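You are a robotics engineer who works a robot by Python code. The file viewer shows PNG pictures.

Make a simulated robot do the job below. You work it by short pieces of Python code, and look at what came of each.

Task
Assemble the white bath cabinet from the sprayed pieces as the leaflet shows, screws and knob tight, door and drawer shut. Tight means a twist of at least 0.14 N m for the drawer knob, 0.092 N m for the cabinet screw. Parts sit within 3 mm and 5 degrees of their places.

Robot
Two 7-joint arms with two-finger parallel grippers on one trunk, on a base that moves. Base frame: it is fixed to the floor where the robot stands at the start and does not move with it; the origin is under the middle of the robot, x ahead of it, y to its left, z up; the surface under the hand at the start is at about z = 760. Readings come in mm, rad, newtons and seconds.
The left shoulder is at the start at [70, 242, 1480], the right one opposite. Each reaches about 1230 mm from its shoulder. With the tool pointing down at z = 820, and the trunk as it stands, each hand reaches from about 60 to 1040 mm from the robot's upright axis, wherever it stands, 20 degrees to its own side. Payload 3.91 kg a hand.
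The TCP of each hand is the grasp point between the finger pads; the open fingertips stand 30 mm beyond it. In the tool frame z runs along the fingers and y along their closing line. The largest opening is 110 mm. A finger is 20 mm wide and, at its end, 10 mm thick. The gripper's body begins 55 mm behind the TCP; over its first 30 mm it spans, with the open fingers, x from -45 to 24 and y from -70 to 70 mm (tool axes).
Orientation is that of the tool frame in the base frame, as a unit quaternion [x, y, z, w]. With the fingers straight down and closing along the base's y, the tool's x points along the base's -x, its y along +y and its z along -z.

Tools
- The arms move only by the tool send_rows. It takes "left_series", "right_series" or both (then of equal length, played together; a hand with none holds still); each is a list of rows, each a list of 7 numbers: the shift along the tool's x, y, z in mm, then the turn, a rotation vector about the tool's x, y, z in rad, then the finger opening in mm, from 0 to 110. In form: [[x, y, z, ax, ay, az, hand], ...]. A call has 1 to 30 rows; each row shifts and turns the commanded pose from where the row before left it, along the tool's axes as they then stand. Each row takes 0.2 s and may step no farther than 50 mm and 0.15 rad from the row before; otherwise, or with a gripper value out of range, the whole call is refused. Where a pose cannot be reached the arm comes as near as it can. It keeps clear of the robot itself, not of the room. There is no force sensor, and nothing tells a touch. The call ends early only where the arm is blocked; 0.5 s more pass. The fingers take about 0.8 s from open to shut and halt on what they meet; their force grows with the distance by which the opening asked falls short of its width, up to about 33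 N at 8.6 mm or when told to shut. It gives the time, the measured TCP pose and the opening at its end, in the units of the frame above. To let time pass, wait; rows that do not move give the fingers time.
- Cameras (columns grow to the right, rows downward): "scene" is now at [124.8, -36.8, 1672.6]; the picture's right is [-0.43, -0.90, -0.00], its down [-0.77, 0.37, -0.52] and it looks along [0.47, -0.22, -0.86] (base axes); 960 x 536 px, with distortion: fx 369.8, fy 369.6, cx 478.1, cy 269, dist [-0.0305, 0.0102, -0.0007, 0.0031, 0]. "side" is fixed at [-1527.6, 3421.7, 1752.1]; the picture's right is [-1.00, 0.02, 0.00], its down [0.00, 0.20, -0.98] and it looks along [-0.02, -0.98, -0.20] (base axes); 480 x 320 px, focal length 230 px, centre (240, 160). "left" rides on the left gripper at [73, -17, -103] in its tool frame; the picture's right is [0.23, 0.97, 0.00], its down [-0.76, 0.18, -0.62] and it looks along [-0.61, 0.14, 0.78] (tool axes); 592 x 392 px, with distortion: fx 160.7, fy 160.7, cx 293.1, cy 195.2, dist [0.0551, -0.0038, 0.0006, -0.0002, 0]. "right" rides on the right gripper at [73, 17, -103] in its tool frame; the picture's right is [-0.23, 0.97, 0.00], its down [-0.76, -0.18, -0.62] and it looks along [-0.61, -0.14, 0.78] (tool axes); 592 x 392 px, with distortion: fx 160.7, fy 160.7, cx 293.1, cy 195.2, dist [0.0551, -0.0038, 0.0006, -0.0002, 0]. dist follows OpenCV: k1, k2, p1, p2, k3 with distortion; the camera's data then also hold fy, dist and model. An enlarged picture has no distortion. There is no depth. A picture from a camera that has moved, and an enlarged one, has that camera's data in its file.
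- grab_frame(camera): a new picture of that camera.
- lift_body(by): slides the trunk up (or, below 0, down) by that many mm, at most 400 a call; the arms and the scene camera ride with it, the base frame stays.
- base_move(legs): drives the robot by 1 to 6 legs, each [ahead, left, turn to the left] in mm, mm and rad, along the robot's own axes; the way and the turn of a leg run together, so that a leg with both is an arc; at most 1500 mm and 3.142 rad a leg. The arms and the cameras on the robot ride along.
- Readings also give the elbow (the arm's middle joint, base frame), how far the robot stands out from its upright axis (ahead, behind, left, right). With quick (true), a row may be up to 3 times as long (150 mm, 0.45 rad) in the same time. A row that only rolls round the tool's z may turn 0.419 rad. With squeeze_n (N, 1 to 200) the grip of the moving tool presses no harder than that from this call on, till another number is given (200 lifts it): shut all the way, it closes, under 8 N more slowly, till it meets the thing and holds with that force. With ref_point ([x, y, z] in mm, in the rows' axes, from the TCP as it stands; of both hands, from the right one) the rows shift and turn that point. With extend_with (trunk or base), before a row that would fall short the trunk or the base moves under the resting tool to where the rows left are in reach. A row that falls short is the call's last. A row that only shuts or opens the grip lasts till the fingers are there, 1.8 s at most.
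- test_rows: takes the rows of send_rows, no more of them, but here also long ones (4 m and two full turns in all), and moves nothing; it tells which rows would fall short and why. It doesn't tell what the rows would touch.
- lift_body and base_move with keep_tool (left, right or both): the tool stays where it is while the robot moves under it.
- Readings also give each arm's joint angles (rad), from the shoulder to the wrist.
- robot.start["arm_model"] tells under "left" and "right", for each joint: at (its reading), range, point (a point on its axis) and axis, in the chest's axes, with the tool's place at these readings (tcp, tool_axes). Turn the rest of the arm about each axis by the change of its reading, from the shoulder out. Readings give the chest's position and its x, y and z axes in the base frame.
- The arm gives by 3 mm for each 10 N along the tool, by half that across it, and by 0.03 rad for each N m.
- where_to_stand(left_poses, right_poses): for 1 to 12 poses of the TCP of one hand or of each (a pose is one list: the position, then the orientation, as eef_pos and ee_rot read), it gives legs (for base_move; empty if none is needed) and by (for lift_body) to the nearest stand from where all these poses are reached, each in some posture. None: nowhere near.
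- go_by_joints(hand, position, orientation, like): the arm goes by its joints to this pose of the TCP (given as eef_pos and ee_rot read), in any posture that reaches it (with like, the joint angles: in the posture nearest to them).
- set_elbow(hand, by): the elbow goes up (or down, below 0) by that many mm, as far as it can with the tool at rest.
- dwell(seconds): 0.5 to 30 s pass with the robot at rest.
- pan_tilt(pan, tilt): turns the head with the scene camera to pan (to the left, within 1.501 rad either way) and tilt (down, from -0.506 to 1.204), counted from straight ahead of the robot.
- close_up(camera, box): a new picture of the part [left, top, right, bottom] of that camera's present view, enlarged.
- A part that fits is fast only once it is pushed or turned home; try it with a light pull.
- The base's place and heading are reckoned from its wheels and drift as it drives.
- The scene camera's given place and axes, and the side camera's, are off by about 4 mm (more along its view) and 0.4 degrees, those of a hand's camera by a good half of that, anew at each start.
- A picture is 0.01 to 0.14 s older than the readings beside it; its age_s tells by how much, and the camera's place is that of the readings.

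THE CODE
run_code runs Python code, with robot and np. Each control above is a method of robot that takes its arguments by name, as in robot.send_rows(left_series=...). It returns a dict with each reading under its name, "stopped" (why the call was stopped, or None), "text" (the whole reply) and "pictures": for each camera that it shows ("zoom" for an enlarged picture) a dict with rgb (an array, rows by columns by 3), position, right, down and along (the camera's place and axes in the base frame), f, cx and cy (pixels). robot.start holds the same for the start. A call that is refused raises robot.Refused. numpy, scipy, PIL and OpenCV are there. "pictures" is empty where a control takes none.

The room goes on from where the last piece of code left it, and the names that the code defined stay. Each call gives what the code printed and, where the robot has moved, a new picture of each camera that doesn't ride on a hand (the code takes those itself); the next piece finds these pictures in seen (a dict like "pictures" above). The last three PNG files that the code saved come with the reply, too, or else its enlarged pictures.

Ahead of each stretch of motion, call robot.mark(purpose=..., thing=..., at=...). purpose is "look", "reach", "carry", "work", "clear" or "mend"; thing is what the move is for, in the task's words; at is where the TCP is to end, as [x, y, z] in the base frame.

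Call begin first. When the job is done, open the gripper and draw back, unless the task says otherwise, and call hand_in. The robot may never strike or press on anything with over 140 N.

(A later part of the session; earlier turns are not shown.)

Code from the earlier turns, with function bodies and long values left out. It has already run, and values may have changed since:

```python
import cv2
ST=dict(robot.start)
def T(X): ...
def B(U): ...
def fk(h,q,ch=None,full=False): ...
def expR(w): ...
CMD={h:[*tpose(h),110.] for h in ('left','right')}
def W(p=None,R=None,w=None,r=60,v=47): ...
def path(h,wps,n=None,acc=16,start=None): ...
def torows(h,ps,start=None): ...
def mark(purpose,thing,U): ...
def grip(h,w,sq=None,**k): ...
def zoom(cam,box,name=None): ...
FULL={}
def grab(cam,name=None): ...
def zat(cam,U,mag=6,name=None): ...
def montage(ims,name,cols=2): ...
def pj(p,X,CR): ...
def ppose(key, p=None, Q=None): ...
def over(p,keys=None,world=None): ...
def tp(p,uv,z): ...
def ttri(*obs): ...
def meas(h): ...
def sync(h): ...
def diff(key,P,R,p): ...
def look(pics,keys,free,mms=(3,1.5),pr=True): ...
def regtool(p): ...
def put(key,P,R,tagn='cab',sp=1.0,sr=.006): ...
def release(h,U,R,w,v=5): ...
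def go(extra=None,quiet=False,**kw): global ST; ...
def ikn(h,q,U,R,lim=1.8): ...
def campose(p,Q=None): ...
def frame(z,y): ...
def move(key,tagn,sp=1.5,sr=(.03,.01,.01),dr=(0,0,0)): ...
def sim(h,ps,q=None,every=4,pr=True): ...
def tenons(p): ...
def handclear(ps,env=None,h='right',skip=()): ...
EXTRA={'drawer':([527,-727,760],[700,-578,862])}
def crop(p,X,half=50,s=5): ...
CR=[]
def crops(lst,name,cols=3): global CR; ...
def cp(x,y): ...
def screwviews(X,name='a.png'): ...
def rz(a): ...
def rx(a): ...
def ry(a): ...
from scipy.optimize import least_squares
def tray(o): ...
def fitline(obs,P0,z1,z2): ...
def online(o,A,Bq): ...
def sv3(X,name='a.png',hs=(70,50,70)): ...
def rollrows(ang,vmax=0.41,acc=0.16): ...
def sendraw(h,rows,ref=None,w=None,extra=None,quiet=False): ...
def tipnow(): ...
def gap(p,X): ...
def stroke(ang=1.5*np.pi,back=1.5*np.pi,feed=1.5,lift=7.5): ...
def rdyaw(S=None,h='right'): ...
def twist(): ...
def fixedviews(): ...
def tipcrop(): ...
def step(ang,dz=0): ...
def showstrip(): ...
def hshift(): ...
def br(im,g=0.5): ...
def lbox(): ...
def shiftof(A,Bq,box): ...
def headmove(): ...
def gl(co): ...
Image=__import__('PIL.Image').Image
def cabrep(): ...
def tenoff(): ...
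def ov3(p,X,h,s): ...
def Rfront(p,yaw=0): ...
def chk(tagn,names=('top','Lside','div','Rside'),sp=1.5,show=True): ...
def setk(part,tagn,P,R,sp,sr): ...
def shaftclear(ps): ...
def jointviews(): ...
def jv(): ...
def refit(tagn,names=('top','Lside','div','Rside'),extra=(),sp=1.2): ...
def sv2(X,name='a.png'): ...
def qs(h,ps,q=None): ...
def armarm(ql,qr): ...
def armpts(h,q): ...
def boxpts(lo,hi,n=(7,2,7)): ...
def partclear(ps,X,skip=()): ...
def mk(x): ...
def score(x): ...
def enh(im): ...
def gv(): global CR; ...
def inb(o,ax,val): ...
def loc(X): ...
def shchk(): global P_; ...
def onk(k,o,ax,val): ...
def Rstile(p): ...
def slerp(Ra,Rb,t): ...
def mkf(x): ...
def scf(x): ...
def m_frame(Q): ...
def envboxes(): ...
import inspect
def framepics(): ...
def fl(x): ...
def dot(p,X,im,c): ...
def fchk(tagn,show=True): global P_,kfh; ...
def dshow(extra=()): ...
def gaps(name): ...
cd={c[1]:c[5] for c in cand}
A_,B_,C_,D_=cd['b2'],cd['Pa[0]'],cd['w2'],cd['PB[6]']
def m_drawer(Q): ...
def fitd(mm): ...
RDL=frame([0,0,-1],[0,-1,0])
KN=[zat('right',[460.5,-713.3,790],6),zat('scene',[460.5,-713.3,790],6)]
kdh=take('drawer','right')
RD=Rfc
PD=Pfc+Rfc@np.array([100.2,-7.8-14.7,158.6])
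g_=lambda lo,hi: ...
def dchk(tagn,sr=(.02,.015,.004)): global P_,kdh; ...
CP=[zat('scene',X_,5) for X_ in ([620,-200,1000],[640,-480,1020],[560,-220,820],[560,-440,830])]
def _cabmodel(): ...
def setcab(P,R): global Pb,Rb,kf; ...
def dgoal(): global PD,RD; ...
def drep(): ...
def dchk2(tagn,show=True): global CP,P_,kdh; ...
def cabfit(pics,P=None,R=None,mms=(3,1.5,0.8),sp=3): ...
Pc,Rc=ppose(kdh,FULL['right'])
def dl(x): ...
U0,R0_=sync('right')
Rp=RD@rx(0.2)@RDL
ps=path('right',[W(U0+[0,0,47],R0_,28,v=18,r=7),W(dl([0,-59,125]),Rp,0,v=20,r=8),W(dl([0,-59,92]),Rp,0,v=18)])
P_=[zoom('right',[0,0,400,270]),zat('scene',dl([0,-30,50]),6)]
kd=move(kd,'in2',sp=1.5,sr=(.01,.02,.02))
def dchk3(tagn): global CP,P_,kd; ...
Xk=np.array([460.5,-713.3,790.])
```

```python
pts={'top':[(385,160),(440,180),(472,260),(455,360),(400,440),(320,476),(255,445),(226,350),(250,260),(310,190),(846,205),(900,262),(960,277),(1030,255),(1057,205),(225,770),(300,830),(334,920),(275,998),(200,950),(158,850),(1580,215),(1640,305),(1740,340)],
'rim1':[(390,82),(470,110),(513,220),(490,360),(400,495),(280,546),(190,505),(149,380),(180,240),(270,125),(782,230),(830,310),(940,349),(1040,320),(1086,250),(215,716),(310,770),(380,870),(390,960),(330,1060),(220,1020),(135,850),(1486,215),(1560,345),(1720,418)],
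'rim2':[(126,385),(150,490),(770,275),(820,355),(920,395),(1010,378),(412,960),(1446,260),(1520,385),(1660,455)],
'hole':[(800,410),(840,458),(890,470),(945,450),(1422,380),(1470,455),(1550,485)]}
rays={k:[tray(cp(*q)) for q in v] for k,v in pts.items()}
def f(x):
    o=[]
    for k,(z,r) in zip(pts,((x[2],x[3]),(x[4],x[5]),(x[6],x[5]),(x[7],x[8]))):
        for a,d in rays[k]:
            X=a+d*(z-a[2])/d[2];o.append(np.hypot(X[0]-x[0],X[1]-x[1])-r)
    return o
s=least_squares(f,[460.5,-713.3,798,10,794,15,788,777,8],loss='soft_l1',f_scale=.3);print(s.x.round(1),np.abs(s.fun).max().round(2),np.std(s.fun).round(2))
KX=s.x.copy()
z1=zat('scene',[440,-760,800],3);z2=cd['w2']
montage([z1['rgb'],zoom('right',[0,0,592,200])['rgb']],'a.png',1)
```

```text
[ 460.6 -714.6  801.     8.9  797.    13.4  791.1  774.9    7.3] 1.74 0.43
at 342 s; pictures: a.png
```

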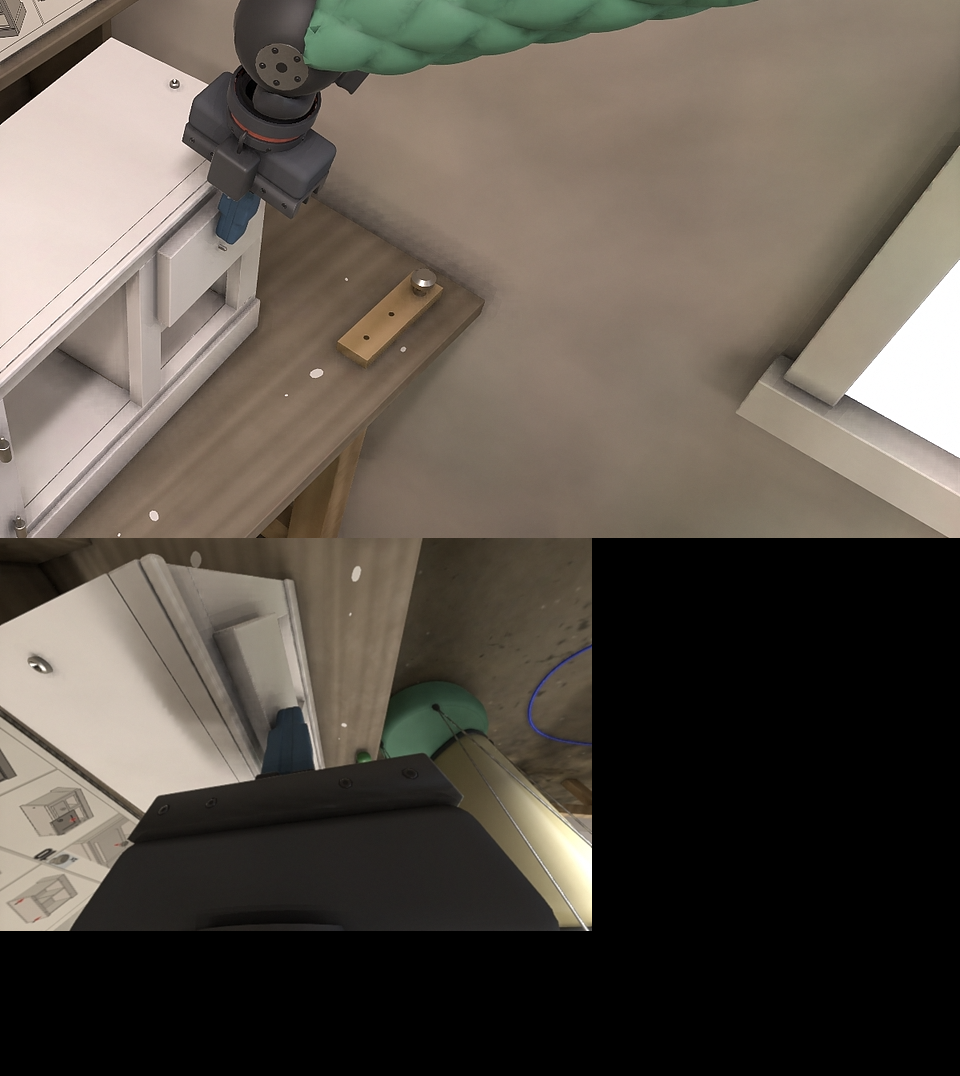

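```python
print('table corner',tp(z1,(484,300),762.3))
Rk=frame([0,0,-1],[1,0,0]);print(Rk.round(2))
Gk=np.array([KX[0],KX[1],814.0])
U0,R0_=meas('right')
Rmid=rz(np.pi/2)@Rk;print(Rmid.round(2))
wps=[W(U0-RD[:,1]*45+[0,0,5],slerp(R0_,Rmid,0.25),20,v=25,r=25),W([440,-570,985],Rmid,44,r=60),W([455,-690,895],Rk,44,r=25,v=46),W(Gk+[0,0,42],Rk,44,v=15)]
ps=path('right',wps,start=[U0,R0_,0]);print(len(ps))
q,_,_,_=sim('right',ps,every=3);print([handclear([p])[:2] for p in ps])
ps2=path('right',[W(Gk,Rk,44)],start=ps[-1]);q,_,_,_=sim('right',ps2,q=q,every=9);print(handclear(ps2))
```

```text
table corner [ 405.12 -762.43  762.3 ]
[[-0.  1.  0.]
 [ 1.  0.  0.]
 [ 0.  0. -1.]]
[[-1.  0.  0.]
 [ 0.  1.  0.]
 [ 0.  0. -1.]]
30
2 [ 518. -470. 1015.] [ 1.44  1.13 -1.94  1.85  1.28 -0.95 -1.04] elb [  51. -609. 1434.] wr [ 475. -467. 1208.] (31, 'upper-win') 
5 [ 494. -473. 1017.] [ 1.44  1.16 -1.94  1.89  1.26 -0.99 -0.81] elb [  32. -611. 1436.] wr [ 455. -466. 1212.] (29, 'upper-win') 
8 [ 476. -501. 1008.] [ 1.42  1.19 -1.92  1.86  1.28 -1.02 -0.48] elb [  18. -612. 1433.] wr [ 446. -491. 1204.] (28, 'upper-win') 
11 [ 459. -534.  997.] [ 1.39  1.21 -1.91  1.8   1.33 -1.05 -0.15] elb [   7. -613. 1430.] wr [ 440. -525. 1194.] (27, 'upper-win') 
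14 [ 443. -567.  985.] [ 1.37  1.22 -1.9   1.74  1.39 -1.07  0.16] elb [  -1. -613. 1426.] wr [ 433. -562. 1182.] (27, 'upper-win') 
17 [ 444. -598.  964.] [ 1.34  1.21 -1.89  1.65  1.43 -1.04  0.49] elb [   5. -611. 1418.] wr [ 434. -595. 1161.] (29, 'upper-win') 
20 [ 447. -629.  940.] [ 1.3   1.18 -1.88  1.55  1.46 -1.01  0.82] elb [  17. -609. 1407.] wr [ 438. -626. 1137.] (31, 'upper-win') 
23 [ 451. -661.  917.] [ 1.26  1.15 -1.87  1.45  1.51 -0.98  1.15] elb [  31. -606. 1394.] wr [ 442. -657. 1114.] (34, 'upper-win') 
26 [ 456. -692.  891.] [ 1.22  1.11 -1.86  1.33  1.56 -0.95  1.43] elb [  49. -602. 1378.] wr [ 446. -689. 1088.] (27, 'fore-wall') 
29 [ 461. -715.  856.] [ 1.17  1.05 -1.85  1.2   1.61 -0.91  1.36] elb [  71. -593. 1356.] wr [ 452. -711. 1053.] (5, 'fore-wall') 
right min clearance (5, 'fore-wall') max err 0.001 limit margin 0.62
[(3, 'drawer@in3'), (8, 'drawer@in3'), (13, 'drawer@in3'), (19, 'drawer@in3'), (26, 'drawer@in3'), (32, 'drawer@in3'), (39, 'drawer@in3'), (45, 'drawer@in3'), (51, 'drawer@in3'), (58, 'drawer@in3'), (64, 'frame@c6'), (67, 'frame@c6'), (72, 'frame@c6'), (79, 'frame@c6'), (82, 'frame@c6'), (78, 'frame@c6'), (73, 'frame@c6'), (69, 'frame@c6'), (71, 'frame@c6'), (73, 'frame@c6'), (70, 'drawer'), (62, 'drawer'), (55, 'drawer'), (49, 'drawer'), (44, 'drawer'), (41, 'drawer'), (38, 'wall'), (28, 'wall'), (21, 'wall'), (16, 'wall')]
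3 [ 461. -715.  814.] [ 1.12  1.   -1.85  1.12  1.64 -0.87  1.33] elb [  89. -583. 1331.] wr [ 452. -711. 1011.] (5, 'fore-wall') 
right min clearance (5, 'fore-wall') max err 0.001 limit margin 0.71
(12, 'drawer', 3)
at 342 s; pictures: none, as the robot has not moved
```

```python
z1=zat('scene',[450,-781,0],4)
im=np.ascontiguousarray(br(z1['rgb']) if False else np.clip(z1['rgb']*1.8,0,255).astype(np.uint8))
for v_,c in ((-781,(255,0,0)),(-761,(0,255,0)),(-801,(0,0,255))):
    for u_ in range(100,900,25):
        q=pj(z1,np.array([u_,v_,0.]),campose(z1))[0];cv2.circle(im,tuple(q.round().astype(int)),1,c,-1)
Image.fromarray(im).save('a.png')
```

```text
at 342 s; pictures: a.png
```

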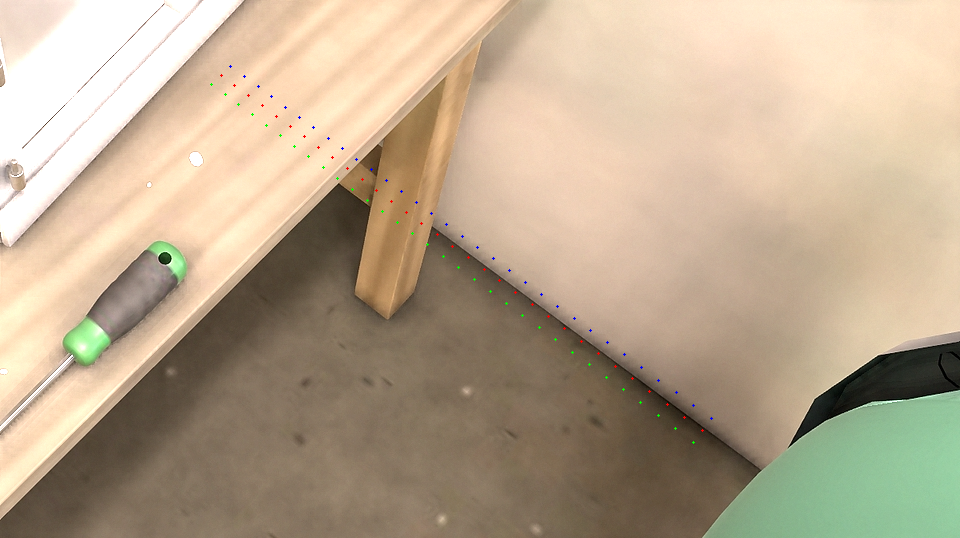

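```python
EXTRA.pop('drawer',None)
go(right=path('right',[W(CMD['right'][0]+RD[:,1]*1.8,None,v=2)]))
zg=zat('right',dl([60,14,84]),6,'a.png')
U0,R0_=sync('right')
wps=[W(U0-RD[:,1]*48+[0,0,4],slerp(R0_,Rmid,0.2),20,v=30,r=25),W([440,-570,985],Rmid,44,r=60),W([455,-690,895],Rk,44,r=25,v=46),W(Gk+[0,0,42],Rk,44,v=15)]
ps=path('right',wps);print(len(ps))
mark('reach','drawer knob',Gk)
go(right=ps)
grab('right');k1=zat('right',[KX[0],KX[1],795],5);k2=zat('scene',[KX[0],KX[1],830],6);regtool(k1);regtool(k2)
def kover(p,P,ax,circ):
    im=np.ascontiguousarray(p['rgb'].copy());e1=np.cross(ax,[0.3,0.5,0.8]);e1/=np.linalg.norm(e1);e2=np.cross(ax,e1)
    for s_,r in circ:
        for a in np.linspace(0,2*np.pi,28,endpoint=False):
            q=pj(p,P+ax*s_+r*(np.cos(a)*e1+np.sin(a)*e2),campose(p))[0];cv2.circle(im,tuple((q*16).round().astype(int)),12,(255,0,0),-1,cv2.LINE_AA,4)
    return im
CIRC=[(0,8.9),(4,13.4),(9.9,13.4)]
montage([kover(p,np.array([KX[0],KX[1],801.]),np.array([0,0,-1.]),CIRC) for p in (k1,k2)],'b.png',2)
```

```text
t 342.8 rows 2
right at [ 535.3 -468.  1012.2] err [-3.1  0.1  0.4] mrad [-2.  4.  0.] read-cam [10.9  6.3 -0.2] w 0.0 q [ 1.44  1.07 -1.94  1.79  1.31 -0.92 -1.23] elb [  78. -603. 1431.]
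29
t 349.6 rows 29
right at [ 465.1 -715.9  853.3] err [ 4.5 -1.4 -2.7] mrad [-2. -6.  1.] read-cam [14.7  4.2 -0.3] w 43.7 q [ 1.16  1.02 -1.82  1.16  1.6  -0.92  1.35] elb [  85. -590. 1345.]
at 350 s; pictures: scene, side, a.png, b.png
```

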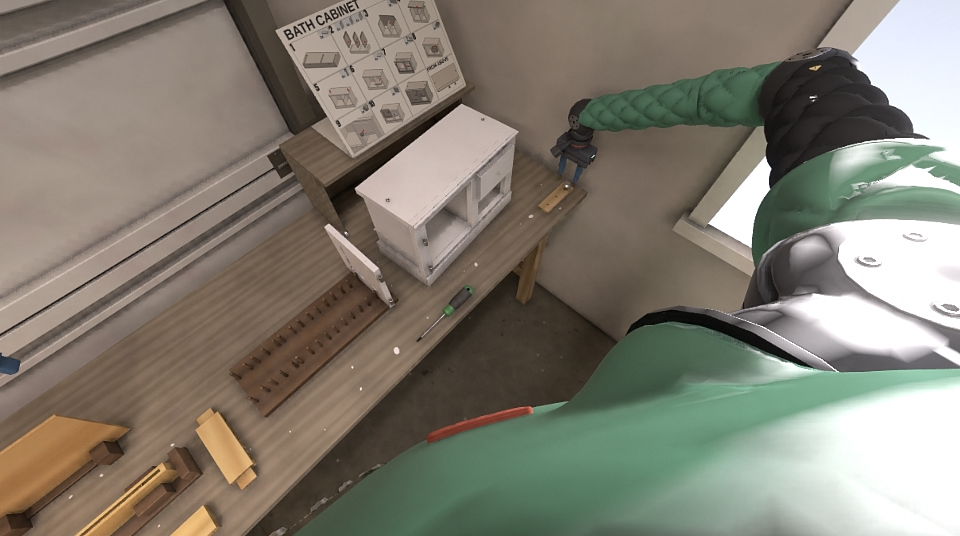

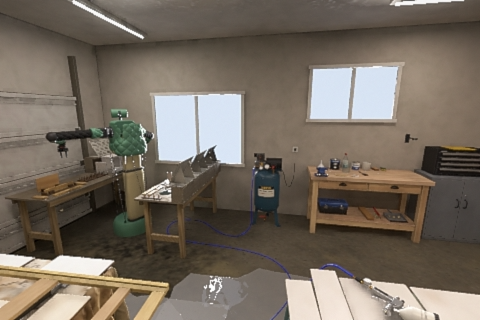

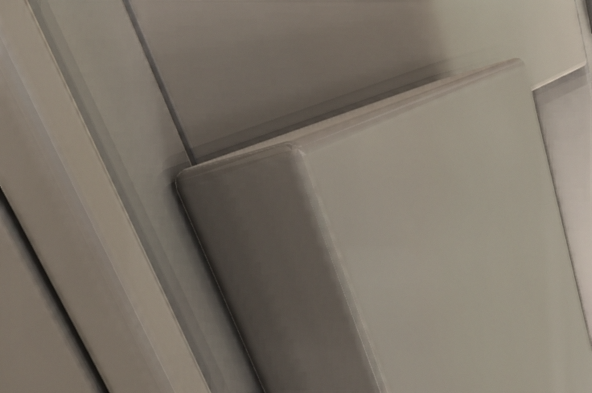

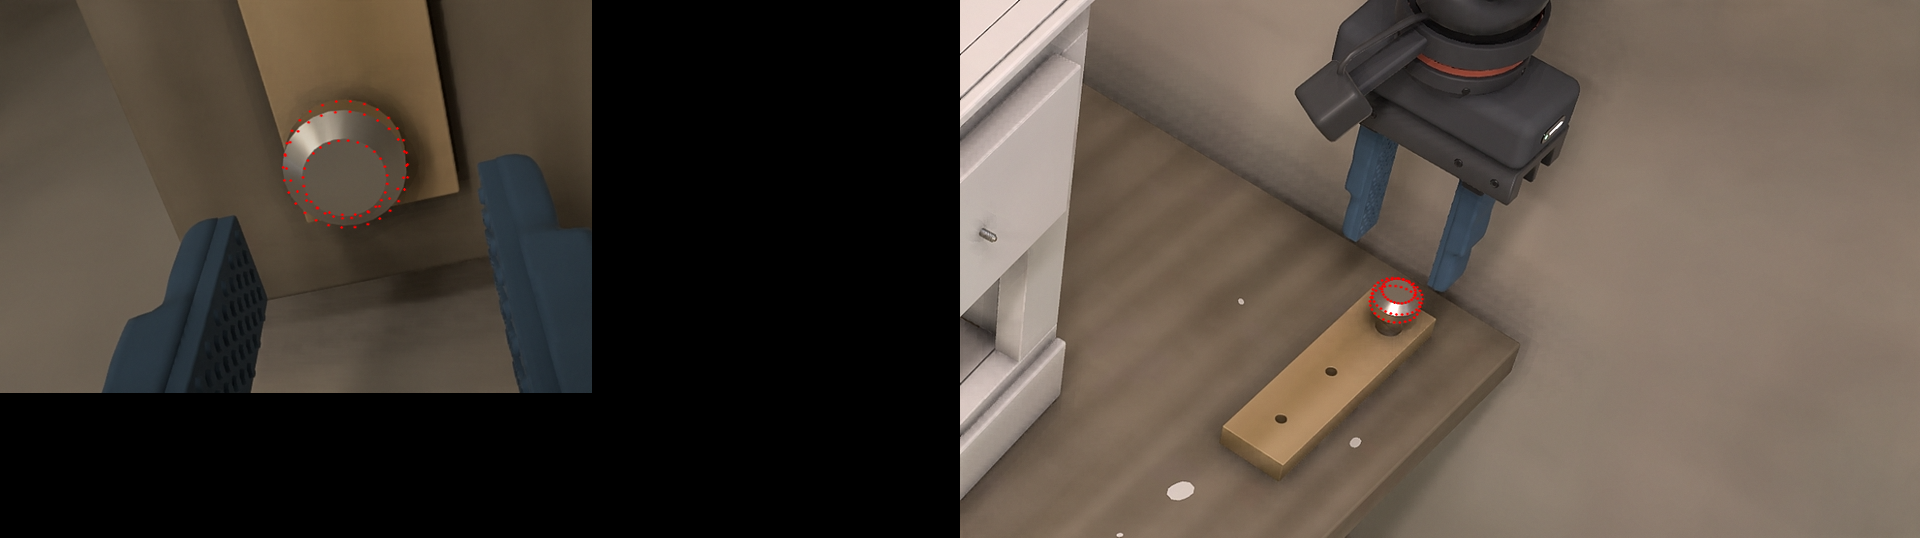

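```python
CP=[zat('scene',X_,5) for X_ in ([620,-200,1000],[640,-480,1020],[560,-220,820],[560,-450,900])]
cabfit(CP);dgoal()
SP=[zat('scene',dl([0,0,42]),6)];kd=setk('drawer','in4',PD+RD@[-1,-0.5,0.3],RD,1.0,(.002,.002,.01));look(SP,[kd],[kd],mms=(2,1,0.7));diff(kd,PD,RD,SP[0])
sync('right')
go(right=path('right',[W(Gk+[0,0.2,0],Rk,40,v=16)]))
U,R=meas('right');print('knob in tool',((np.array([KX[0],KX[1],801.])-U)@R).round(1))
k1=zat('right',[KX[0],KX[1],795],5);k2=zat('scene',[KX[0],KX[1],830],6);regtool(k1);regtool(k2)
montage([kover(p,np.array([KX[0],KX[1],801.]),np.array([0,0,-1.]),CIRC) for p in (k1,k2)],'b.png',2)
```

```text
n 725 median 0.39 >3: 0.0
cab [ 574.  -364.4  812.4] mrad [-0.   0.1 81.7] moved [18.1 -6.6  0. ]
n 788 median 0.39 >3: 0.0
part - goal [-0.62 -0.84  0.58] mrad [ 0.4 -0.3 -3.1]
t 350.8 rows 4
right at [ 459.7 -714.5  814.8] err [-0.9 -0.2  0.8] mrad [ 1. -2. -1.] read-cam [15.3  5.5 -0.1] w 39.7 q [ 1.1   0.97 -1.82  1.09  1.63 -0.88  1.32] elb [  96. -579. 1328.]
knob in tool [-0.   0.9 13.8]
at 351 s; pictures: scene, side, b.png
```

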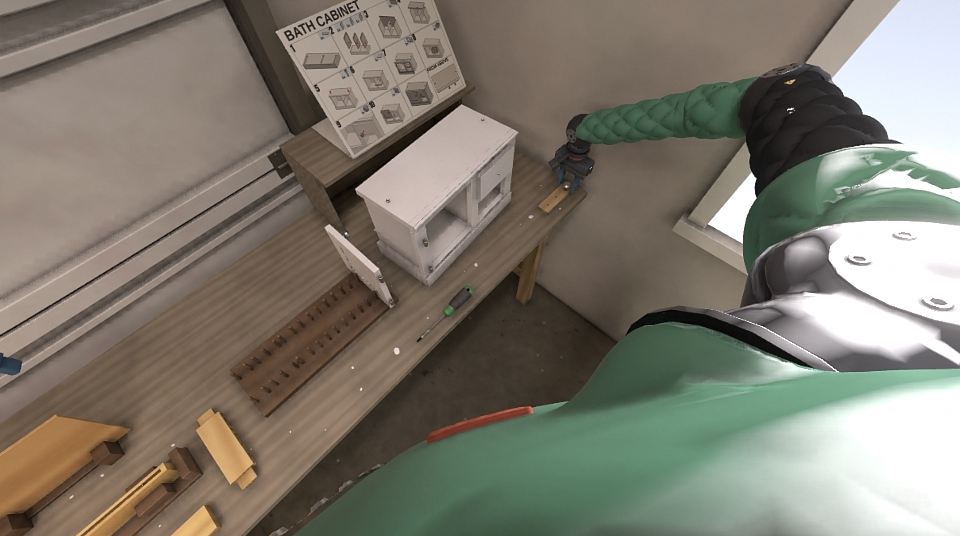

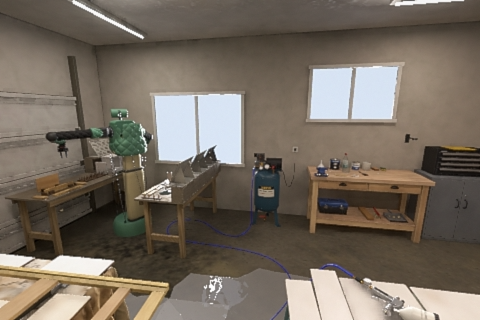

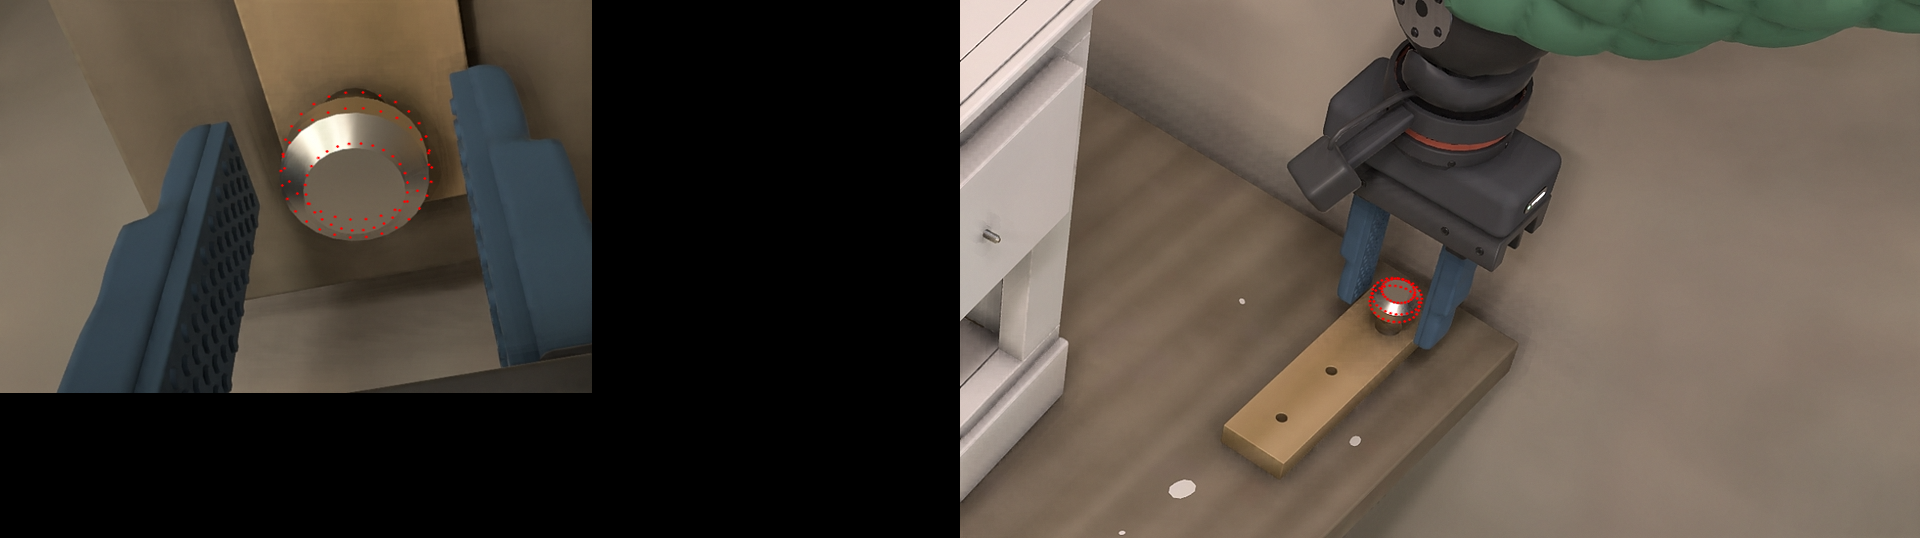

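```python
grip('right',0,sq=200)
grab('right');U,R=meas('right');k1=zat('right',U+R@[0,0,22],6);k2=zat('scene',[KX[0],KX[1],830],6);regtool(k1);regtool(k2)
crops([(k1,U+R@[0,0,22],150,4),(k2,U+R@[0,0,22],60,10)],'a.png',2)
```

```text
t 351.6 rows 1
right at [ 459.6 -713.7  815.4] err [-1.   0.6  1.4] mrad [ 3. -0. -1.] read-cam [15.1  4.5 -0.2] w 25.5 q [ 1.11  0.97 -1.82  1.09  1.63 -0.88  1.32] elb [  96. -579. 1328.]
at 352 s; pictures: scene, side
```

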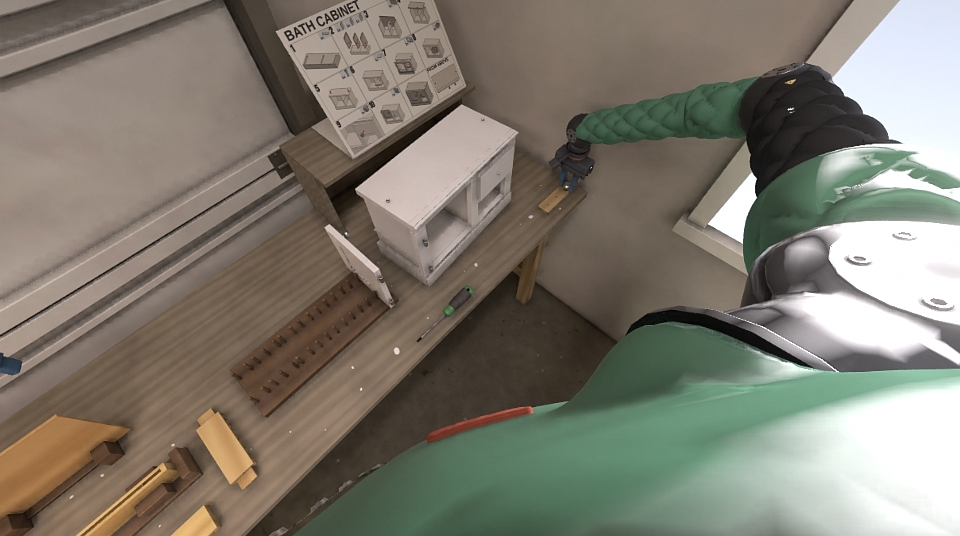

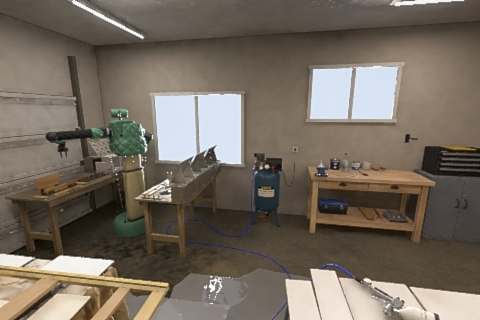

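```python
crops([(k1,U+R@[0,0,22],150,2),(k2,U+R@[0,0,22],60,5)],'a.png',2)
Pk,Rkd=ppose(kd);S0_=Pk+Rkd@np.array([0,0,42.]);AX=Rkd[:,1].copy();print(S0_,AX)
Rup=frame(AX,np.cross(AX,[0,0,1.]));print('x of Rup',Rup[:,0].round(2))
U0,R0_=meas('right')
pre=S0_-AX*(9+50+15)
def plan(rollend):
    Re=Rup@rz(rollend)
    # pitch and roll spread evenly along the way
    Rpitch=frame(AX,np.cross(AX,[0,0,1.]))@rz(-np.pi/2)
    K=[]
    for t,P in ((0.18,[450,-668,890]),(0.45,[430,-600,935]),(0.72,[440,-520,958]),(1.0,pre)):
        K.append((t,np.array(P,float)))
    tot=rollend+np.pi/2
    print('x',Rpitch[:,0].round(2),'roll',tot)
    return [W(U0+[0,0,38],R0_,v=16,r=10)]+[W(P,slerp(R0_,Rpitch,t)@rz(tot*t),r=40,v=48) for t,P in K]
wps=plan(0)
```

```text
[ 552.06 -467.48  962.28] [ 1.    0.08 -0.  ]
x of Rup [0. 0. 1.]
x [-0.08  1.    0.  ] roll 1.5707963267948966
at 352 s; pictures: a.png
```

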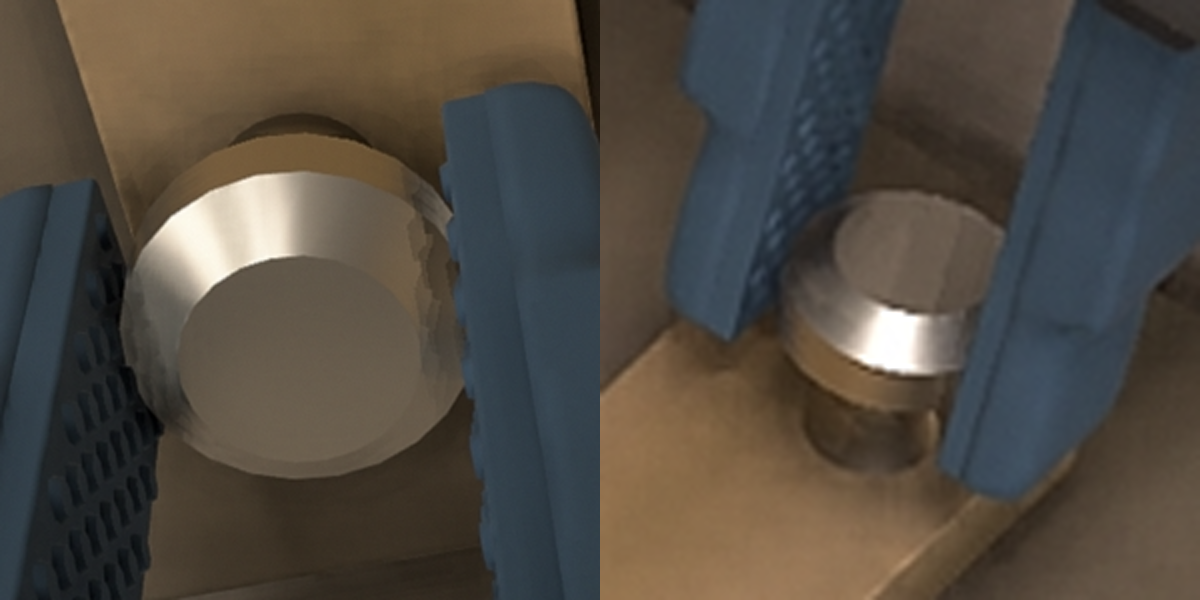

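```python
wps=plan(-2*np.pi)
ps=path('right',wps,start=[U0,R0_,0]);print(len(ps))
q,_,_,_=sim('right',ps,every=3);print([handclear([p])[:2] for p in ps[::2]])
```

```text
x [-0.08  1.    0.  ] roll -4.71238898038469
39
2 [ 459. -712.  854.] [ 1.15  1.06 -1.82  1.21  1.6  -0.91  1.35] elb [  67. -593. 1353.] wr [ 449. -709. 1051.] (7, 'fore-wall') 
5 [ 455. -693.  870.] [ 1.16  1.13 -1.82  1.34  1.52 -0.79  1.06] elb [  31. -601. 1368.] wr [ 421. -685. 1066.] (31, 'fore-wall') 
8 [ 450. -671.  888.] [ 1.15  1.2  -1.81  1.45  1.51 -0.66  0.67] elb [  -3. -606. 1380.] wr [ 391. -668. 1078.] (30, 'fore-win') 
11 [ 444. -649.  903.] [ 1.15  1.26 -1.83  1.57  1.33 -0.52  0.44] elb [ -33. -608. 1392.] wr [ 361. -639. 1085.] (32, 'upper-win') 
14 [ 438. -627.  917.] [ 1.15  1.31 -1.85  1.66  1.15 -0.37  0.2 ] elb [ -59. -608. 1401.] wr [ 330. -616. 1087.] (32, 'upper-win') 
17 [ 431. -605.  932.] [ 1.19  1.35 -1.91  1.72  1.1  -0.2  -0.16] elb [ -77. -608. 1412.] wr [ 303. -605. 1086.] (32, 'upper-win') 
20 [ 433. -580.  941.] [ 0.89  1.37 -1.61  1.79  0.42 -0.17  0.03] elb [-104. -601. 1391.] wr [ 286. -575. 1079.] (39, 'upper-win') 
23 [ 436. -554.  948.] [ 0.48  1.36 -1.18  1.83 -0.25 -0.17  0.2 ] elb [-132. -589. 1358.] wr [ 272. -547. 1065.] (51, 'upper-win') 
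26 [ 439. -528.  956.] [ 0.11  1.3  -0.78  1.84 -0.82 -0.12  0.26] elb [-162. -569. 1314.] wr [ 262. -531. 1050.] (71, 'upper-win') 
29 [ 448. -510.  959.] [-0.06  1.19 -0.56  1.85 -1.21 -0.15  0.13] elb [-181. -543. 1263.] wr [ 261. -509. 1031.] (97, 'upper-win') 
32 [ 460. -495.  960.] [-0.09  1.11 -0.52  1.83 -1.63 -0.24  0.06] elb [-184. -522. 1225.] wr [ 266. -491. 1006.] (118, 'upper-win') 
35 [ 472. -481.  962.] [-0.03  1.09 -0.6   1.79 -1.96 -0.38 -0.05] elb [-169. -520. 1212.] wr [ 274. -485.  981.] (120, 'upper-win') 
38 [ 478. -473.  962.] [ 0.    1.08 -0.64  1.76 -2.1  -0.45 -0.13] elb [-160. -519. 1206.] wr [ 280. -485.  970.] (121, 'upper-win') 
right min clearance (5, 'fore-wall') max err 0.001 limit margin 0.65
[(17, 'wall'), (17, 'wall'), (23, 'wall'), (30, 'wall'), (39, 'wall'), (61, 'wall'), (81, 'wall'), (98, 'wall'), (106, 'wall'), (109, 'wall'), (102, 'drawer@in4'), (93, 'drawer@in4'), (89, 'drawer@in4'), (86, 'drawer@in4'), (79, 'drawer@in4'), (70, 'drawer@in4'), (61, 'drawer@in4'), (53, 'drawer@in4'), (46, 'drawer@in4'), (44, 'drawer@in4')]
at 352 s; pictures: none, as the robot has not moved
```

```python
def Rpy(pitch,yaw,roll):
    # pitch 0 = down, pi/2 = level; roll 0 = camera to the left
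    return rz(yaw)@ry(-pitch)@Rk@rz(roll)
yawc=np.arctan2(AX[1],AX[0])
def trial(K,pr=False,every=3):
    wps=[W(U0+[0,0,38],R0_,v=16,r=10)]+[W(np.array(P,float),Rpy(*a),r=40,v=48) for P,a in K]
    ps=path('right',wps,start=[U0,R0_,0]);q=np.array(ST['right_joint angles']);Q=[q]
    for b in ps: q,e=ikn('right',q,b[0],b[1]);Q.append(q)
    Q=np.array(Q);_,c,e,m=sim('right',ps[5:],q=Q[5],pr=pr,every=every)
    print(len(ps),'end',q.round(2),'elb',T(fk('right',q,full=True)[2])[3].round(),'clear',c,'max step',np.abs(np.diff(Q,axis=0)).max(0).round(2),'min|q6|',np.abs(Q[:,5]).min().round(2),'margin',round(m,2),handclear(ps[6:]));return ps
for ym in (-0.5,-0.3,-0.1,0.0,0.1,0.2,0.4):
    print(ym,end=' ');trial([([450,-665,890],(0.3,0,-0.5)),([440,-600,935],(0.8,ym,-1.4)),([450,-530,955],(1.25,ym*.6+.04,-2.3)),(pre,(np.pi/2,yawc,-np.pi))])
```

```text
-0.5 29 end [ 0.88  1.22 -1.8   1.76 -1.63 -0.84  1.25] elb [ -44. -595. 1335.] clear 32 max step [0.06 0.04 0.04 0.08 0.29 0.07 0.17] min|q6| 0.53 margin 0.63 (44, 'drawer@in4', 22)
-0.3 29 end [ 0.7   1.23 -1.57  1.76 -1.69 -0.77  1.26] elb [ -68. -587. 1315.] clear 31 max step [0.08 0.04 0.06 0.07 0.26 0.07 0.12] min|q6| 0.41 margin 0.66 (44, 'drawer@in4', 22)
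-0.1 29 end [ 0.23  1.17 -0.97  1.76 -1.88 -0.59  1.32] elb [-125. -554. 1255.] clear 31 max step [0.15 0.04 0.15 0.07 0.27 0.07 0.11] min|q6| 0.23 margin 0.7 (44, 'drawer@in4', 22)
0.0 29 end [-0.22  0.42  0.16  1.76 -1.16  0.51  0.04] elb [-166. -261.  994.] clear 31 max step [0.25 0.12 0.27 0.07 0.29 0.09 0.19] min|q6| 0.03 margin 0.72 (44, 'drawer@in4', 22)
0.1 30 end [-0.23  0.68 -0.07  1.76 -0.52  0.31 -0.43] elb [-197. -366. 1061.] clear 31 max step [0.36 0.07 0.41 0.07 0.28 0.08 0.13] min|q6| 0.01 margin 0.65 (44, 'drawer@in4', 23)
0.2 30 end [-0.16  0.22  0.33  1.76  1.73 -0.73 -3.  ] elb [-114. -177.  958.] clear 31 max step [0.28 0.15 0.32 0.07 0.31 0.15 0.46] min|q6| 0.05 margin 0.0 (44, 'drawer@in4', 23)
0.4 31 end [-0.16  0.21  0.34  1.76  1.72 -0.74 -3.  ] elb [-112. -175.  957.] clear 31 max step [0.18 0.17 0.2  0.07 0.22 0.14 0.32] min|q6| 0.22 margin 0.01 (44, 'drawer@in4', 24)
at 352 s; pictures: none, as the robot has not moved
```

```python
U0,R0_=sync('right')
ym=-0.42
ps=trial([([450,-665,890],(0.3,0,-0.7)),([440,-600,935],(0.8,ym,-2.1)),([452,-530,955],(1.25,ym*.6+.04,-3.4)),(pre,(np.pi/2,yawc,-1.5*np.pi))],pr=True,every=4)
```

```text
3 [ 449. -661.  893.] [ 1.16  1.22 -1.82  1.51  1.39 -0.61  0.83] elb [ -13. -607. 1385.] wr [ 381. -651. 1080.] (33, 'upper-win') 
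7 [ 444. -628.  915.] [ 1.14  1.28 -1.84  1.71  0.68 -0.53  0.98] elb [ -47. -608. 1394.] wr [ 345. -582. 1084.] (32, 'upper-win') 
11 [ 441. -596.  936.] [ 1.03  1.33 -1.78  1.82  0.01 -0.54  1.05] elb [ -76. -605. 1389.] wr [ 305. -535. 1072.] (35, 'upper-win') 
15 [ 445. -569.  944.] [ 0.98  1.31 -1.79  1.86 -0.44 -0.64  0.88] elb [ -74. -603. 1379.] wr [ 287. -501. 1049.] (37, 'upper-win') 
19 [ 450. -542.  952.] [ 0.97  1.3  -1.83  1.87 -0.83 -0.68  0.66] elb [ -72. -602. 1374.] wr [ 271. -488. 1028.] (38, 'upper-win') 
23 [ 458. -517.  957.] [ 0.97  1.27 -1.88  1.84 -1.12 -0.78  0.34] elb [ -59. -601. 1364.] wr [ 267. -479. 1004.] (39, 'upper-win') 
27 [ 469. -493.  960.] [ 0.98  1.23 -1.92  1.8  -1.38 -0.87 -0.01] elb [ -40. -600. 1352.] wr [ 271. -477.  979.] (40, 'upper-win') 
31 [ 478. -474.  962.] [ 1.    1.21 -1.95  1.76 -1.58 -0.89 -0.31] elb [ -27. -599. 1348.] wr [ 280. -485.  970.] (41, 'upper-win') 
32 [ 478. -473.  962.] [ 1.    1.2  -1.95  1.76 -1.59 -0.89 -0.33] elb [ -27. -599. 1348.] wr [ 280. -485.  969.] (41, 'upper-win') 
right min clearance (32, 'fore-win') max err 0.001 limit margin 0.61
38 end [ 1.    1.2  -1.95  1.76 -1.59 -0.89 -0.33] elb [ -27. -599. 1348.] clear 32 max step [0.03 0.04 0.02 0.06 0.18 0.06 0.12] min|q6| 0.52 margin 0.61 (38, 'wall', 0)
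at 352 s; pictures: none, as the robot has not moved
```

```python
mark('carry','drawer knob',S0_-AX*50)
go(right=ps)
grab('right');U,R=meas('right');Xm=U+R@[0,0,45]
k1=zat('right',Xm,6);k2=zat('scene',Xm,6);regtool(k1);regtool(k2)
crops([(k1,Xm,150,3),(k2,Xm,75,6)],'a.png',2)
```

```text
t 359.9 rows 38
right at [ 478.6 -472.8  961.7] err [ 0.3  0.6 -0.8] mrad [ 2. -1.  1.] read-cam [10.1  5.4 -0.4] w 25.5 q [ 0.99  1.18 -1.92  1.73 -1.61 -0.87 -0.31] elb [ -16. -599. 1336.]
at 360 s; pictures: scene, side, a.png
```

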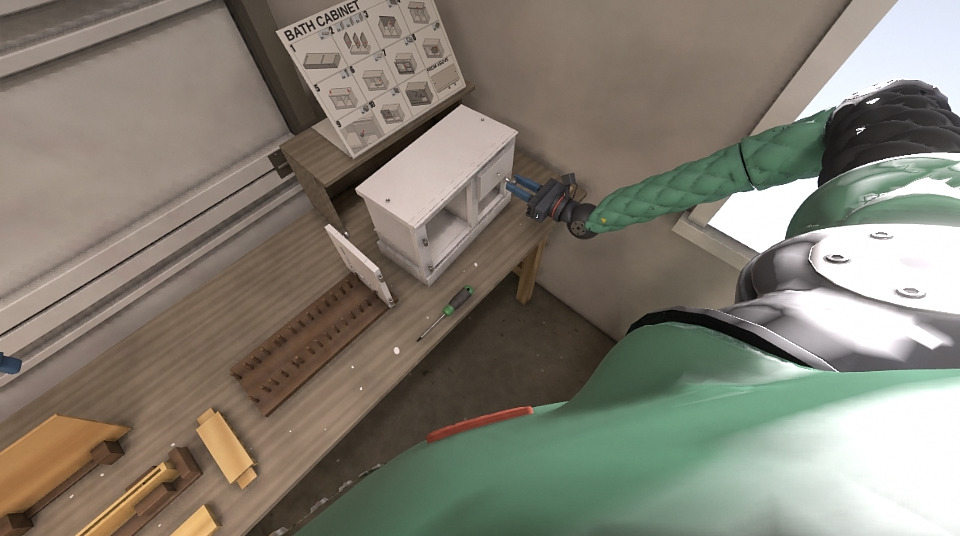

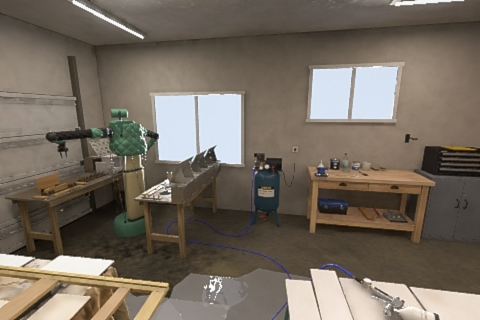

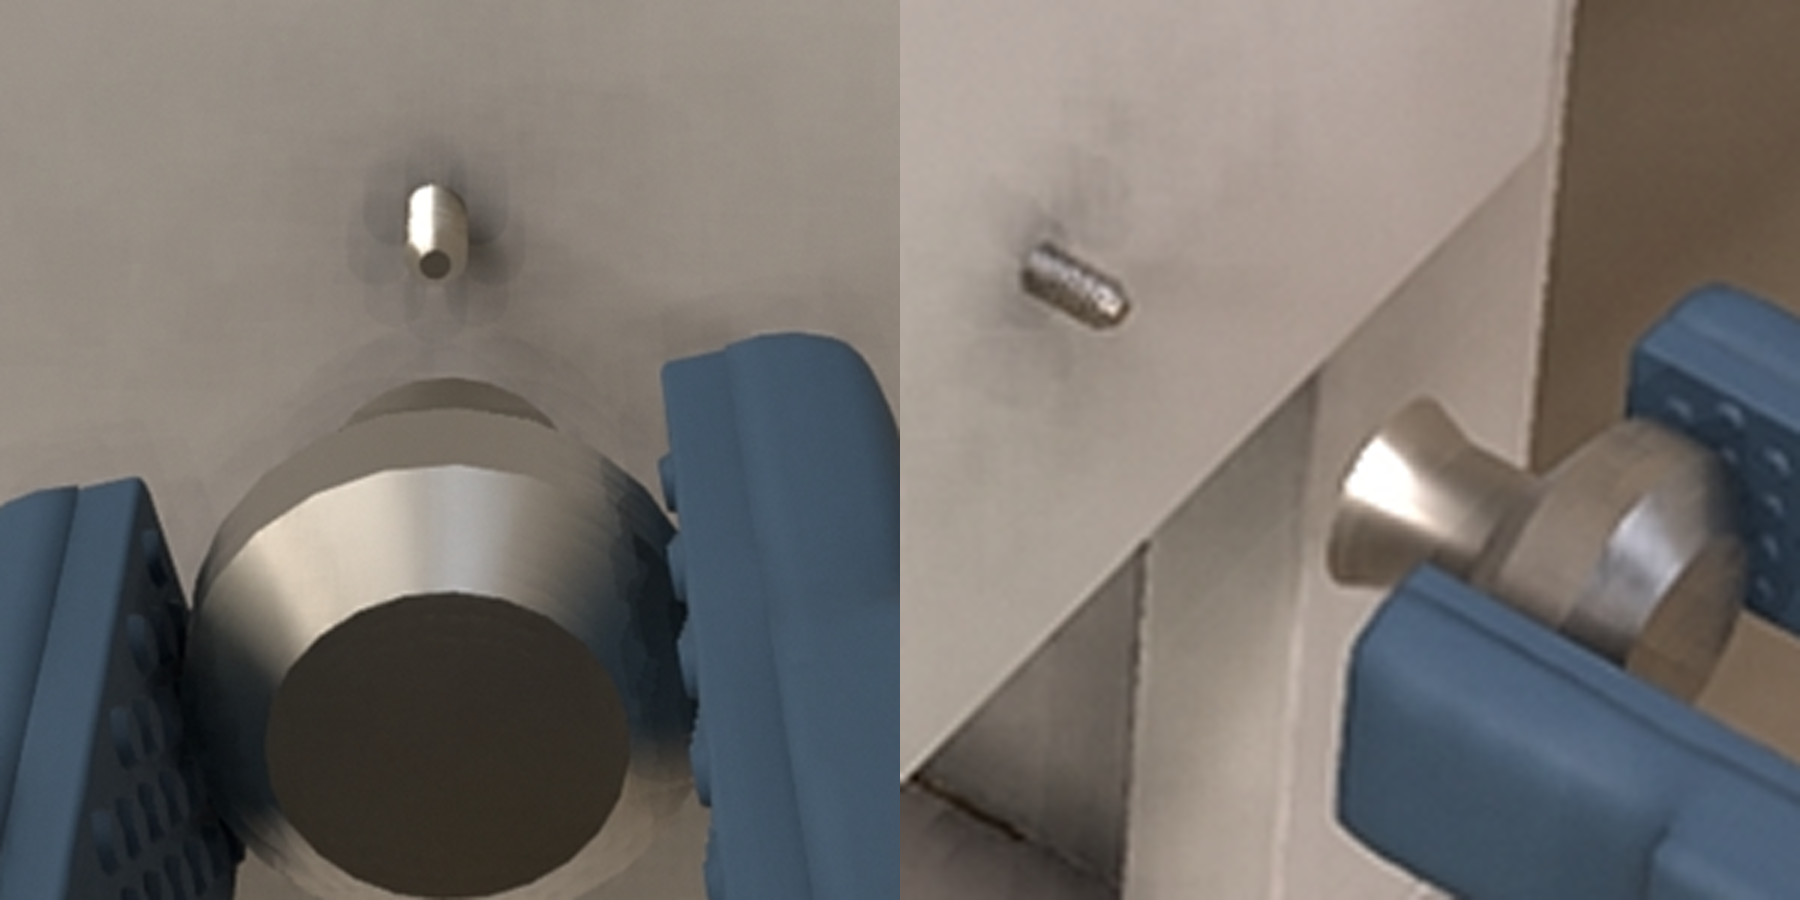

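```python
kp={'top':[(450,592),(540,612),(610,675),(630,750),(590,840),(450,897),(330,860),(266,750),(300,660),(380,606),(1660,590),(1628,660),(1700,705),(1735,630)],
'rim1':[(450,465),(560,490),(330,485),(250,545),(200,630),(1690,450),(1625,510),(1580,590),(1562,632)],
'rim2':[(450,408),(540,420),(350,425),(270,470),(215,535),(1640,420),(1560,480),(1510,550),(1497,592)],
'foot':[(450,378),(510,390),(553,425),(390,392),(345,425),(1420,397),(1380,432),(1345,487),(1328,550),(1340,583)]}
U,R=meas('right')
rays={k:[(lambda a,d:((a-U)@R,d@R))(*tray(cp(*q))) for q in v] for k,v in kp.items()}
def f(x):
    o=[];c=x[:3];ax=np.array([x[3],x[4],1]);ax/=np.linalg.norm(ax)
    for k,(s_,r) in zip(kp,((0,x[5]),(x[6],x[7]),(x[8],x[7]),(x[9],x[10]))):
        for a,d in rays[k]:
            C=c+ax*s_;X=a+d*((C-a)@ax)/(d@ax);o.append((np.linalg.norm(X-C)-r)*(1 if np.linalg.norm(a)<300 else 0.35))
    return o+[(x[5]-8.9)*.3,(x[6]-4)*.3,(x[7]-13.3)*.5,(x[8]-9.9)*.3,x[1]*.3,x[3]*3,x[4]*6]
s=least_squares(f,[0,0,14.4,0,0,8.9,4,13.4,9.9,28,7.5],loss='soft_l1',f_scale=.15);print(s.x.round(3),np.abs(s.fun).max().round(2),np.std(s.fun).round(2))
KT=s.x.copy();kax=np.array([KT[3],KT[4],1]);kax/=np.linalg.norm(kax);kend=KT[:3]+kax*KT[9];print('end in tool',kend)
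St,e=ttri(cp(435,263),cp(1118,316));print('stud tip',St,e,'in drawer',((St-Pk)@Rkd).round(1),'in tool',((St-U)@R).round(1))
print('base',onk(kd,cp(1040,265),1,0),onk(kd,cp(435,209),1,0))
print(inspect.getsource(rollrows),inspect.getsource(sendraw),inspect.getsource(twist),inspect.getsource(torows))
```

```text
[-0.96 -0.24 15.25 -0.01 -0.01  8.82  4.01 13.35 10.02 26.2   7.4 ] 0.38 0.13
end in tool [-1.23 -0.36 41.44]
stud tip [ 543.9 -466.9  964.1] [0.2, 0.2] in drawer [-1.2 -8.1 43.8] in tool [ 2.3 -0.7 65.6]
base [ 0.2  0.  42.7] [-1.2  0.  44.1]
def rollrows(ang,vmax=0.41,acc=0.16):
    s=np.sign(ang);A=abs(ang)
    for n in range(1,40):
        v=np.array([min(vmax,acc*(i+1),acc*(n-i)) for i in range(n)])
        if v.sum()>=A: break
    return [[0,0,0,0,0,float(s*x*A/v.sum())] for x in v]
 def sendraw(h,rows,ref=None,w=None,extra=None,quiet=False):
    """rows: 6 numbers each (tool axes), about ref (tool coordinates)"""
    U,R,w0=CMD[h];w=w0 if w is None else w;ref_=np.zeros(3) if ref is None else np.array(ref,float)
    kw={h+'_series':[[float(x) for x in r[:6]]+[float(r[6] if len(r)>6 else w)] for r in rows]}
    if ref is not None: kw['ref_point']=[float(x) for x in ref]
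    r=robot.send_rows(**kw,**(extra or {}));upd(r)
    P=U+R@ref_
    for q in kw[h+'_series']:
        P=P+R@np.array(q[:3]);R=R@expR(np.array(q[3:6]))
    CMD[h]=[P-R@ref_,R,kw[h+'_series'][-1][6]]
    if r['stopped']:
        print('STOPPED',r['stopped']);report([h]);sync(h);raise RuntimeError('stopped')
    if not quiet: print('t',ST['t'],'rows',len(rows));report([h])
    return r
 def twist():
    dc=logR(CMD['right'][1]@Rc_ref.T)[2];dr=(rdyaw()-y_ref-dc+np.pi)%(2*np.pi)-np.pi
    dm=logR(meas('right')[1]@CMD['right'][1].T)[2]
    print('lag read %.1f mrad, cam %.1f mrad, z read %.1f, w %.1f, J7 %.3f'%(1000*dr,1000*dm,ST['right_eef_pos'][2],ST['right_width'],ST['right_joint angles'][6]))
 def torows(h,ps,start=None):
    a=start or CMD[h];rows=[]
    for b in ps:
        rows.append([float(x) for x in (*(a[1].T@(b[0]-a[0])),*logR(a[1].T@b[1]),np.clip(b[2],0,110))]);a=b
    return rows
at 360 s; pictures: none, as the robot has not moved
```

```python
U,R=sync('right')
def alignR(R,kax,AX,g=1.0):
    a=R@kax;w=np.cross(a,AX);return expR(g*w)@R
R1=alignR(R,kax,AX,0.8);U1=St-AX*3.0-R1@kend
go(right=path('right',[W(U1,R1,v=8)],n=4))
def kview(name='a.png'):
    global k1,k2
    grab('right');U,R=meas('right');Xm=U+R@[0,0,40]
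    k1=zat('right',Xm,6);k2=zat('scene',Xm,6);regtool(k1);regtool(k2)
    print('foot - stud tip (drawer axes)',((U+R@kend-St)@Rkd).round(1),'axis err mrad',(1000*(R@kax)@Rkd)[[0,2]].round(0))
    ims=[]
    crops([(k1,Xm,100,4),(k2,Xm,50,8)],name,2)
    im=np.array(Image.open(name));
    for j,(p,x0,y0,s) in enumerate(CR[:-1]):
        def dr(X,c):
            q=(pj(p,X,campose(p))[0]-[x0,y0]+.5)*s-.5+[800*j,0];cv2.circle(im,tuple(q.round().astype(int)),2,c,-1)
        for a in np.linspace(0,2*np.pi,20,endpoint=False):
            e=np.array([np.cos(a),np.sin(a),0])
            dr(U+R@(kend+7.4*e),(255,0,0));dr(U+R@(KT[:3]+8.8*e),(255,0,0))
            if int(round(a/np.pi*10))%2==0: dr(St+AX*8+Rkd@(2*e[[0,2,1]]),(0,255,0))
        dr(St,(0,255,0));dr(U+R@kend,(255,0,255))
    Image.fromarray(im).save(name)
kview()
```

```text
t 361.2 rows 4
right at [ 499.  -469.2  965.4] err [-0.6  1.5  0.4] mrad [ 1.  6. -3.] read-cam [10.4  4.5  0.1] w 25.5 q [ 0.99  1.16 -1.9   1.72 -1.58 -0.85 -0.33] elb [  -7. -597. 1335.]
foot - stud tip (drawer axes) [-1.4 -3.5  0.1] axis err mrad [ 2. -7.]
at 361 s; pictures: scene, side, a.png
```

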